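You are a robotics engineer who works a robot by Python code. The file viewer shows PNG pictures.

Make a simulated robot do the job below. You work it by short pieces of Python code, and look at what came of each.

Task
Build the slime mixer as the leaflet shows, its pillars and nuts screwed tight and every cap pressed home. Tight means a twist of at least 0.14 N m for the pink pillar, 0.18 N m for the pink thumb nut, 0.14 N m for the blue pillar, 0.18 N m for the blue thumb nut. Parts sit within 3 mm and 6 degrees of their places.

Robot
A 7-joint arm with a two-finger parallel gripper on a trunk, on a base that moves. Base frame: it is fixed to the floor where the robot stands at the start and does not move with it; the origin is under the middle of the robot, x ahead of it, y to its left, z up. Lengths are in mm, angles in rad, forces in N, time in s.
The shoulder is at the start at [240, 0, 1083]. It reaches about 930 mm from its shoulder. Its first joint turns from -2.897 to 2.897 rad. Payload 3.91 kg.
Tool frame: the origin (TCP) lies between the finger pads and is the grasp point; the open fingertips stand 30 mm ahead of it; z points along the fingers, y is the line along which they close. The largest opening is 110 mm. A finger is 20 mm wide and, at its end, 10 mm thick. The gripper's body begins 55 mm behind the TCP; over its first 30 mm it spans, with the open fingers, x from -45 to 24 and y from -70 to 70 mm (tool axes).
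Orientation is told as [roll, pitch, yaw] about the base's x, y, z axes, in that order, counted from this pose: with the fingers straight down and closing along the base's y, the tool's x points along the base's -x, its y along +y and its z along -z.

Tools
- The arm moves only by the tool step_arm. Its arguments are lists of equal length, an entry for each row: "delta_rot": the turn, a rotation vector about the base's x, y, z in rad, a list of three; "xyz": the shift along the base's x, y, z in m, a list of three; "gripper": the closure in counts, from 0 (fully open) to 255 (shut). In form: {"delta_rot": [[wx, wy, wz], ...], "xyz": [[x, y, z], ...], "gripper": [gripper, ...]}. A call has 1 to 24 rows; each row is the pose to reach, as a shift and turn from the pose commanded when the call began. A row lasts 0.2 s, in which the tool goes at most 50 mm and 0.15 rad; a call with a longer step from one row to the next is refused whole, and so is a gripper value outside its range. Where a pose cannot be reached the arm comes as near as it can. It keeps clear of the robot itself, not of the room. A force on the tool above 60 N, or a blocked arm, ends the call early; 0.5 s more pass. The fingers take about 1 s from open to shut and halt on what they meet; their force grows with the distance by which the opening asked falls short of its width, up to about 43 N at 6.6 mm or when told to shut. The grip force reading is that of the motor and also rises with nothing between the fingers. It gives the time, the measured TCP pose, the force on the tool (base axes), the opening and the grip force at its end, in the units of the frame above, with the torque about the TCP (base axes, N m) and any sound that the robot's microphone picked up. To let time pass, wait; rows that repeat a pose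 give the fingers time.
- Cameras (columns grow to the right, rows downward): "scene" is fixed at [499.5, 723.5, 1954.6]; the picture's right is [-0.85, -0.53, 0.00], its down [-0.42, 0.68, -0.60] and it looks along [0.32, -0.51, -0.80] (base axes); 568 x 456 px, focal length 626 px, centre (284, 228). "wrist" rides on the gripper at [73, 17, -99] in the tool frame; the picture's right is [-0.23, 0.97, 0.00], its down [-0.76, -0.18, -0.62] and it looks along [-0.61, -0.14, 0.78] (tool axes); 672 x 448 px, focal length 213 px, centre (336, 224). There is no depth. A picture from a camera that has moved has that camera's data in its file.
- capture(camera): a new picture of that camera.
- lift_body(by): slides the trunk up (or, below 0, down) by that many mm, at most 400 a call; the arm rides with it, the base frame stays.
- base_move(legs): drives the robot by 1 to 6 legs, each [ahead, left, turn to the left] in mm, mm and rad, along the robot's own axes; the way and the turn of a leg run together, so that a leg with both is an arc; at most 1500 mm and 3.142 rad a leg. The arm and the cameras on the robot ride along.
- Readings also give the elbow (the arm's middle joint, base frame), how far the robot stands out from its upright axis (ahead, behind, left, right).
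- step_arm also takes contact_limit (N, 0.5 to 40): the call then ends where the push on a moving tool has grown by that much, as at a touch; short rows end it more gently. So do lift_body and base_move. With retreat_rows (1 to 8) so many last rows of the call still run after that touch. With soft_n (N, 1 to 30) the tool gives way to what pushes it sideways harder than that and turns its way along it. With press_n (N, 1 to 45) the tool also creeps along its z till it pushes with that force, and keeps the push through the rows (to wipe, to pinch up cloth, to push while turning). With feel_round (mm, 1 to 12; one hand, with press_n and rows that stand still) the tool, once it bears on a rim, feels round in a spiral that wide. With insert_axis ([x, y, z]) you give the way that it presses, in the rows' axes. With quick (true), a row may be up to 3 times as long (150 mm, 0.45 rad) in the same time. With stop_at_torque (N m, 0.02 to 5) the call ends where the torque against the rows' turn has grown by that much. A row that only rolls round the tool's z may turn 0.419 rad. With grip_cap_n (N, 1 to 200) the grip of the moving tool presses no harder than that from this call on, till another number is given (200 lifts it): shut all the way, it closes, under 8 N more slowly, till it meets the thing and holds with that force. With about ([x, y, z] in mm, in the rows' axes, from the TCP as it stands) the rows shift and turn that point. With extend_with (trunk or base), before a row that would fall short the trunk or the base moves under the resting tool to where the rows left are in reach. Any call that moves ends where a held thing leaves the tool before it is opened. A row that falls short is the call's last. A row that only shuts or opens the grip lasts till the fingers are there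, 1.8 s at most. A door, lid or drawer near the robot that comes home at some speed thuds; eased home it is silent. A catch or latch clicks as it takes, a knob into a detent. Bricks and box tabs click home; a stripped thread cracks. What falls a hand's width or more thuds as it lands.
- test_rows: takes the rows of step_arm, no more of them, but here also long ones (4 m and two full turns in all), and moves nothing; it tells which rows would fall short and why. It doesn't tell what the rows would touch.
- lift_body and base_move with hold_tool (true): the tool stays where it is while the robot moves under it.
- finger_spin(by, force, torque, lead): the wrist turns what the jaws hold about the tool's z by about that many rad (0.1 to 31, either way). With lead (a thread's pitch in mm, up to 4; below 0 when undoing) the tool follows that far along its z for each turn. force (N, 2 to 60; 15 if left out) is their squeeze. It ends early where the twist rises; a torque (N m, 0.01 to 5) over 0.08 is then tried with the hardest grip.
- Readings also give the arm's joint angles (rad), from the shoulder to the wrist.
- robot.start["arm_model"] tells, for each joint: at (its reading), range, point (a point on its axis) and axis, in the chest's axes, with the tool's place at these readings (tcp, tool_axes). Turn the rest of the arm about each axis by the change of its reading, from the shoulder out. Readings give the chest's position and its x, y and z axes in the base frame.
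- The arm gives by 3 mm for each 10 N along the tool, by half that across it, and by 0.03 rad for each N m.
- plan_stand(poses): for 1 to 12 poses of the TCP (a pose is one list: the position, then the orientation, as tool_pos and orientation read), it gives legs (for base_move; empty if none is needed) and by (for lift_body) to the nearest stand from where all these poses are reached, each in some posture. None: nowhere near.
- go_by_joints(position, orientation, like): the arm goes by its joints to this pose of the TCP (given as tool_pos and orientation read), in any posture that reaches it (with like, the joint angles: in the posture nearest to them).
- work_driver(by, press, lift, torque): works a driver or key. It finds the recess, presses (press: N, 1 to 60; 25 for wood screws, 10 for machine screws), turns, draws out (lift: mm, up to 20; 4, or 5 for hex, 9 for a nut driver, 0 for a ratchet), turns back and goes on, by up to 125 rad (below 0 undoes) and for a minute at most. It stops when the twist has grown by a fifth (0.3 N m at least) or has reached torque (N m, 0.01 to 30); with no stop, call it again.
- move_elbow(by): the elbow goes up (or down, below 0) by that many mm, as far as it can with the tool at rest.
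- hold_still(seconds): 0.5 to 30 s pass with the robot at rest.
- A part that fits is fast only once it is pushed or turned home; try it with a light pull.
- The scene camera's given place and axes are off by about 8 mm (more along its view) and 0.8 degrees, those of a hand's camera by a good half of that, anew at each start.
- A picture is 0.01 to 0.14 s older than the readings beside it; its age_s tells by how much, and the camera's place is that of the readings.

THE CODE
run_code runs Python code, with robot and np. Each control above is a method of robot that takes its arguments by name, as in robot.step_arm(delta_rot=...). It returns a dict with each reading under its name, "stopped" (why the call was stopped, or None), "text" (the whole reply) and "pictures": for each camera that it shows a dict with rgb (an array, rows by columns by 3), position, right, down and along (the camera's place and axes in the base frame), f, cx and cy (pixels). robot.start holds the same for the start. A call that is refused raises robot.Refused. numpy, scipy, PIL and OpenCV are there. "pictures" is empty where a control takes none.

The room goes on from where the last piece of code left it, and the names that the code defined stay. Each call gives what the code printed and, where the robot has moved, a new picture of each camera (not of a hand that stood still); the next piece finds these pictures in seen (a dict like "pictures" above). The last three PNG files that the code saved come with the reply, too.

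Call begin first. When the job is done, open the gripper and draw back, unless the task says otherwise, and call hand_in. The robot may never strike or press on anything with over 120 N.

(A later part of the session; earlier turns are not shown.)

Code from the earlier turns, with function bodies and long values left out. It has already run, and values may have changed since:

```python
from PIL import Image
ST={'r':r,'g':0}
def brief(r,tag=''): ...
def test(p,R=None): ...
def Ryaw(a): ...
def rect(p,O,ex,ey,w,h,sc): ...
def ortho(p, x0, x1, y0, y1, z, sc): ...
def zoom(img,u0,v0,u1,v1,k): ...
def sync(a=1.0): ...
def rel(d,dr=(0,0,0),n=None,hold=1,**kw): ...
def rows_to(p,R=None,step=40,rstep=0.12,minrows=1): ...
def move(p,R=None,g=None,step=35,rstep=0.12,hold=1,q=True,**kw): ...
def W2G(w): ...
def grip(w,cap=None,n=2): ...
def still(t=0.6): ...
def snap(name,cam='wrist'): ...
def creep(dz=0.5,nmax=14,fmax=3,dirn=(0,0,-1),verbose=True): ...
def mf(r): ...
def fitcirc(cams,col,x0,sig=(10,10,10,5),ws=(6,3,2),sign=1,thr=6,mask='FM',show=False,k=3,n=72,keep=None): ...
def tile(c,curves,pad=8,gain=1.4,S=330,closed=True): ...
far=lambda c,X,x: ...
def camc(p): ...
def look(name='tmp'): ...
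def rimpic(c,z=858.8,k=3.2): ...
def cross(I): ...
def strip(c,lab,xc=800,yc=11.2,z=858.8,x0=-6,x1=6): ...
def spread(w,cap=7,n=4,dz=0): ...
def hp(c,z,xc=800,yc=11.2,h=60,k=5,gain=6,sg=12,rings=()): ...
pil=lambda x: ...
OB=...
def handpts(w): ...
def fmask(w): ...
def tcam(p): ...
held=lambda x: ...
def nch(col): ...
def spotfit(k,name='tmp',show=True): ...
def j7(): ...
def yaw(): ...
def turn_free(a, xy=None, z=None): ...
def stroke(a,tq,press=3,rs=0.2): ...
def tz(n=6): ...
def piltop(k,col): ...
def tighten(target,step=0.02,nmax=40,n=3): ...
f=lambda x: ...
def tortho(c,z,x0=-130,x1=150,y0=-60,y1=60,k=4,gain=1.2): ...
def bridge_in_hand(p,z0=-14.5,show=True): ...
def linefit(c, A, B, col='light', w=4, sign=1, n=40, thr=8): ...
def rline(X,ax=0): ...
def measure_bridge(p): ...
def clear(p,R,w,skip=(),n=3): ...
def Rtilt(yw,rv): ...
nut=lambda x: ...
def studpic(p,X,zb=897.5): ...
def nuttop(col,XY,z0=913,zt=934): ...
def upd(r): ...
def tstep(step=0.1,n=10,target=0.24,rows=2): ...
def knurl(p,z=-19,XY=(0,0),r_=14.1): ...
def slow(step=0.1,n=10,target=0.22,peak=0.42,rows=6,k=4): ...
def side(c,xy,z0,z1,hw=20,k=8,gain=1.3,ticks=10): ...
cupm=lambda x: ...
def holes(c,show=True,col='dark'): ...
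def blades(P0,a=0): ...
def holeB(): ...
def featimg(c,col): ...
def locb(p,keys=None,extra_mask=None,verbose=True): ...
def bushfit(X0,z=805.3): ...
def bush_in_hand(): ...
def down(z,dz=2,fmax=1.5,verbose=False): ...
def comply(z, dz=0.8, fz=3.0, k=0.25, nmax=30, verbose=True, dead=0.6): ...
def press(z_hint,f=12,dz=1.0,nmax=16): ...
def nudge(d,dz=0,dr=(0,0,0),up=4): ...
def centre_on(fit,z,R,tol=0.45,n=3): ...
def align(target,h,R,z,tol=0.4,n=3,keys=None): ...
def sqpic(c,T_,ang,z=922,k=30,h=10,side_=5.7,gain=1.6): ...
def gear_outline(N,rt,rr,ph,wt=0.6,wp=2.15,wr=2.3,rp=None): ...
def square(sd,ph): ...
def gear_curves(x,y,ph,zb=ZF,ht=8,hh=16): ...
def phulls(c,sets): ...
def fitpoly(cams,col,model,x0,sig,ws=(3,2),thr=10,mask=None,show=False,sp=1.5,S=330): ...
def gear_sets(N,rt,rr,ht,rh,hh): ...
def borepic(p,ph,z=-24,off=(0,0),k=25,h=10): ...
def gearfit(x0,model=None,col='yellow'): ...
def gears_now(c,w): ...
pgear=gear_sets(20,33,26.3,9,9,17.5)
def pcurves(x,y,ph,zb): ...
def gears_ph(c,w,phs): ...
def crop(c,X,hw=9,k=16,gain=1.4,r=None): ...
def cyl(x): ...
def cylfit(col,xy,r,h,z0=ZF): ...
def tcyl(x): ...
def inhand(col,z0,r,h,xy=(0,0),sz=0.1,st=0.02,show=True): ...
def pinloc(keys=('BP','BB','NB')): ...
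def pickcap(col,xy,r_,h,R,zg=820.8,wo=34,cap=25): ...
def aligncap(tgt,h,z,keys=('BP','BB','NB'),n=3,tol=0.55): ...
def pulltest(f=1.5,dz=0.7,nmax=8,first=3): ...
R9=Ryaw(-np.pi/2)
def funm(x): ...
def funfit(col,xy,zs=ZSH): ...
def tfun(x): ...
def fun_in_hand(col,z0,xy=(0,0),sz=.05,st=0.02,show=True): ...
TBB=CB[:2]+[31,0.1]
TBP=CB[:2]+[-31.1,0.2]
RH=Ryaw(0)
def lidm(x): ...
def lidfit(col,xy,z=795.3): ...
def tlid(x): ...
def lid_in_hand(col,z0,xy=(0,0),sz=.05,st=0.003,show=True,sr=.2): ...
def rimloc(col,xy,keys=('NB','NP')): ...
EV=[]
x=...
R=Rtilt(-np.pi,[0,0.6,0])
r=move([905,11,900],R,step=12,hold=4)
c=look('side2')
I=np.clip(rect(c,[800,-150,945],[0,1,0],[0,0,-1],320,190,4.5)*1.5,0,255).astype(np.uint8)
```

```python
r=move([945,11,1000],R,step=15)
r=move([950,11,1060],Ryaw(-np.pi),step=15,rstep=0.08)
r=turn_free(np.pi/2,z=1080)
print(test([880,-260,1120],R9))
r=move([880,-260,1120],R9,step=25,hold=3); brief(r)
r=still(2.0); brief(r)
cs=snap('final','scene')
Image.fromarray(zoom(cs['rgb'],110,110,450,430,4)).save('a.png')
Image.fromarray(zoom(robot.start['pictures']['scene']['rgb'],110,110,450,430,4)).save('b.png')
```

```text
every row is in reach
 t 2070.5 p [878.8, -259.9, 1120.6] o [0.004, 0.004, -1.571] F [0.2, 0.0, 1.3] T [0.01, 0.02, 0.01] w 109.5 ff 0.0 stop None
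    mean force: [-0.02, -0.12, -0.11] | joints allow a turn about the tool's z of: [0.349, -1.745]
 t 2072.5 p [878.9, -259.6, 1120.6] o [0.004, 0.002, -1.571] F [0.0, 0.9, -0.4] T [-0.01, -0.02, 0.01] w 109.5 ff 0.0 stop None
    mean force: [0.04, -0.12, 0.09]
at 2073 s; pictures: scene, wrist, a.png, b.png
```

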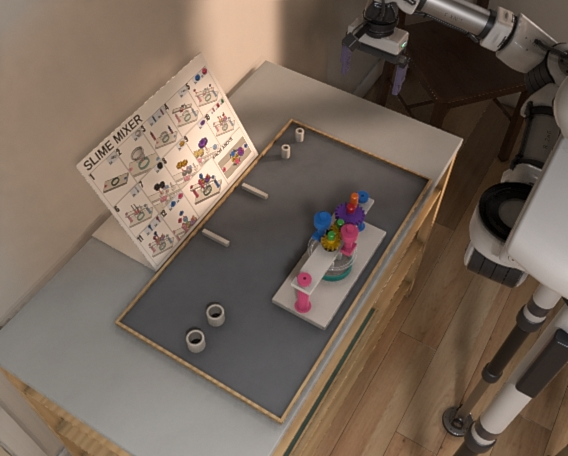

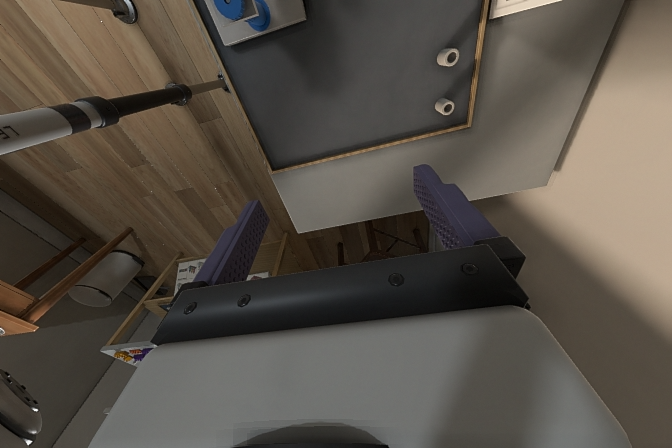

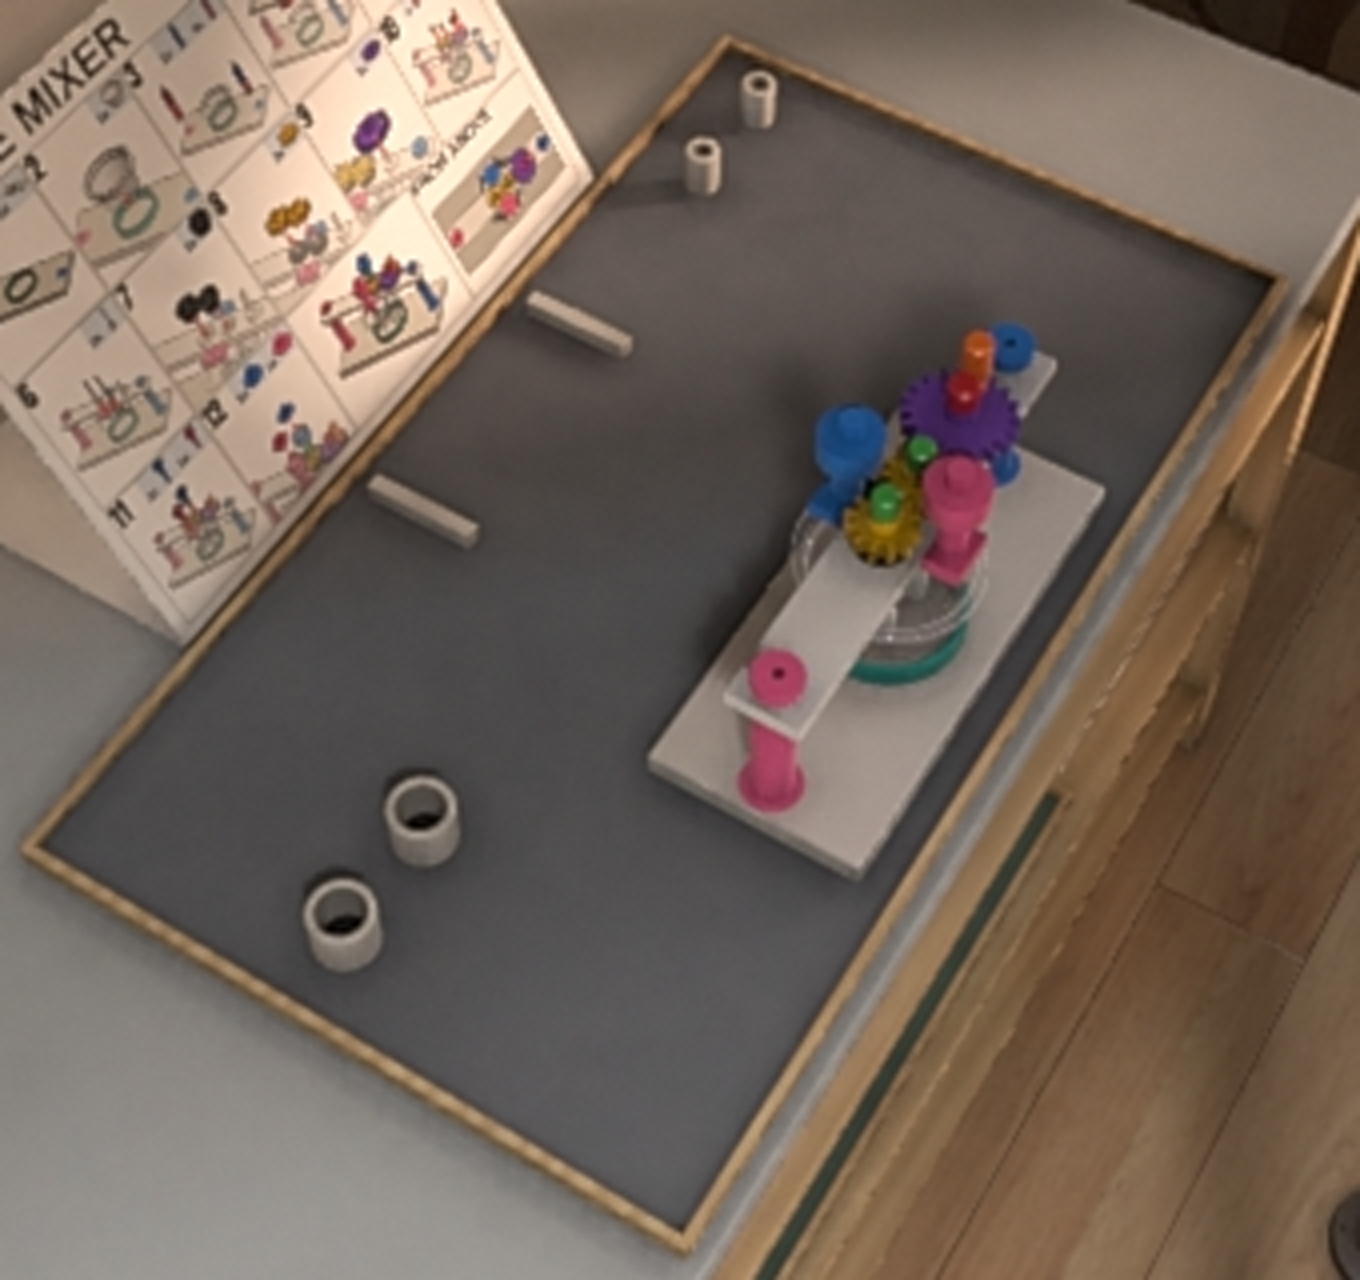

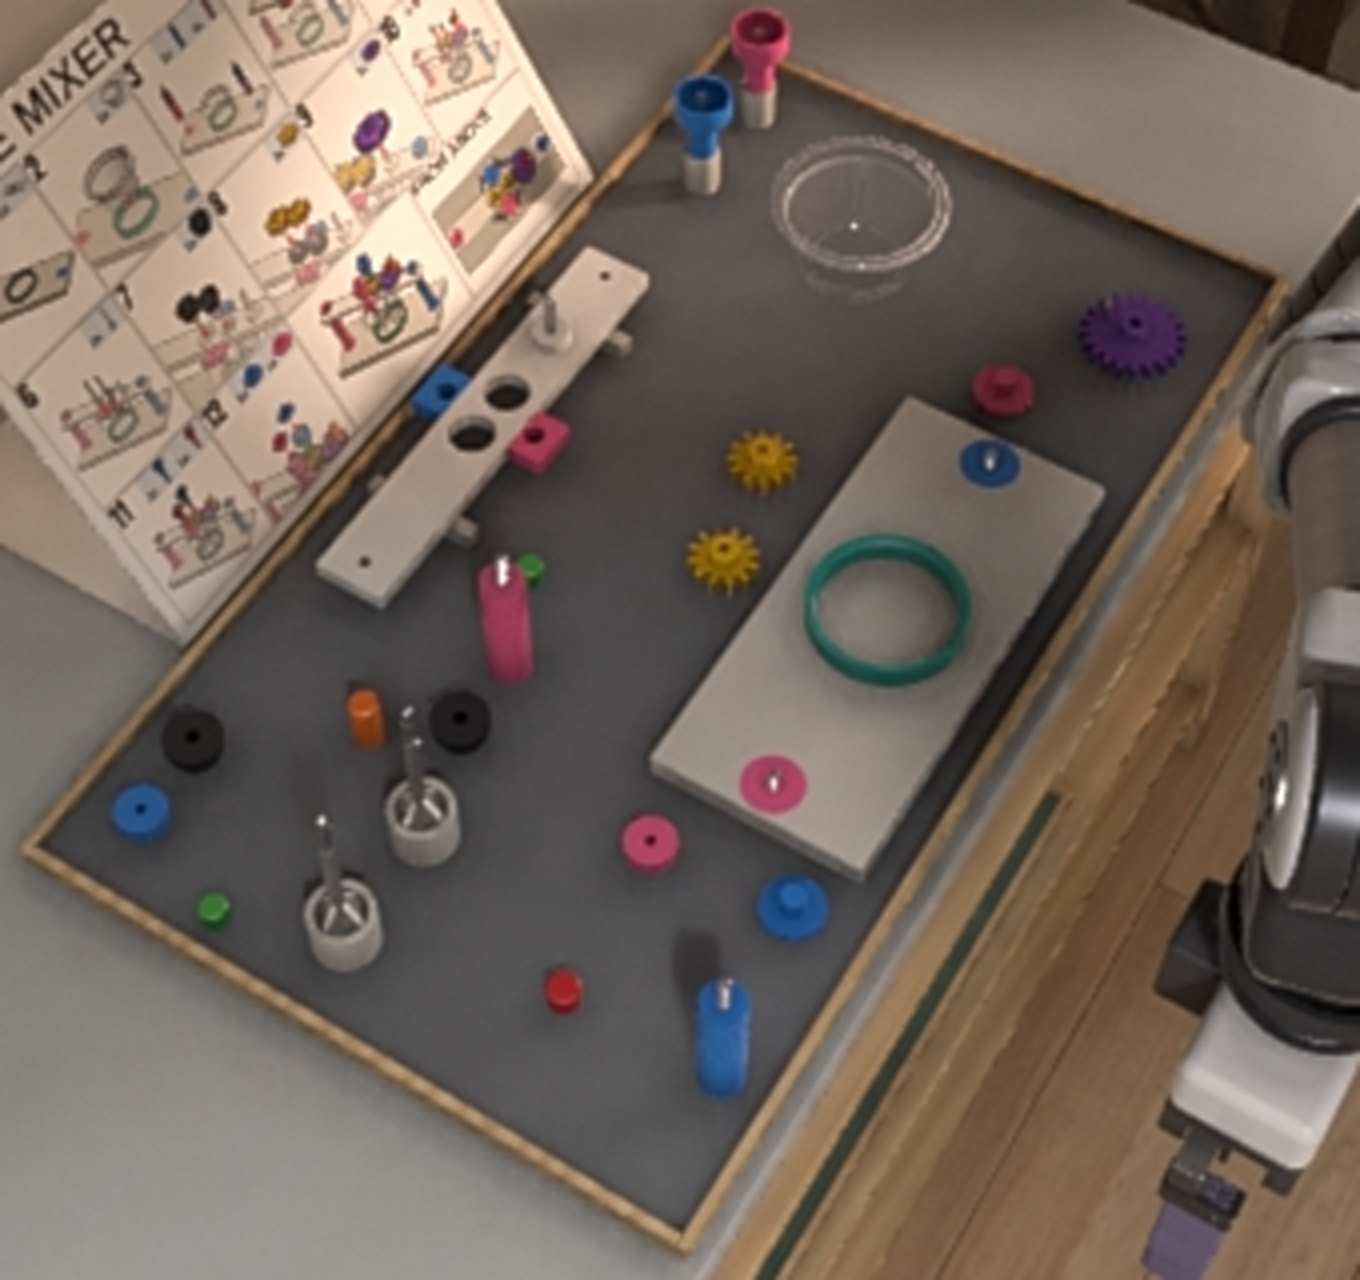

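Request:
hand_in()

```text
Handed in.
```

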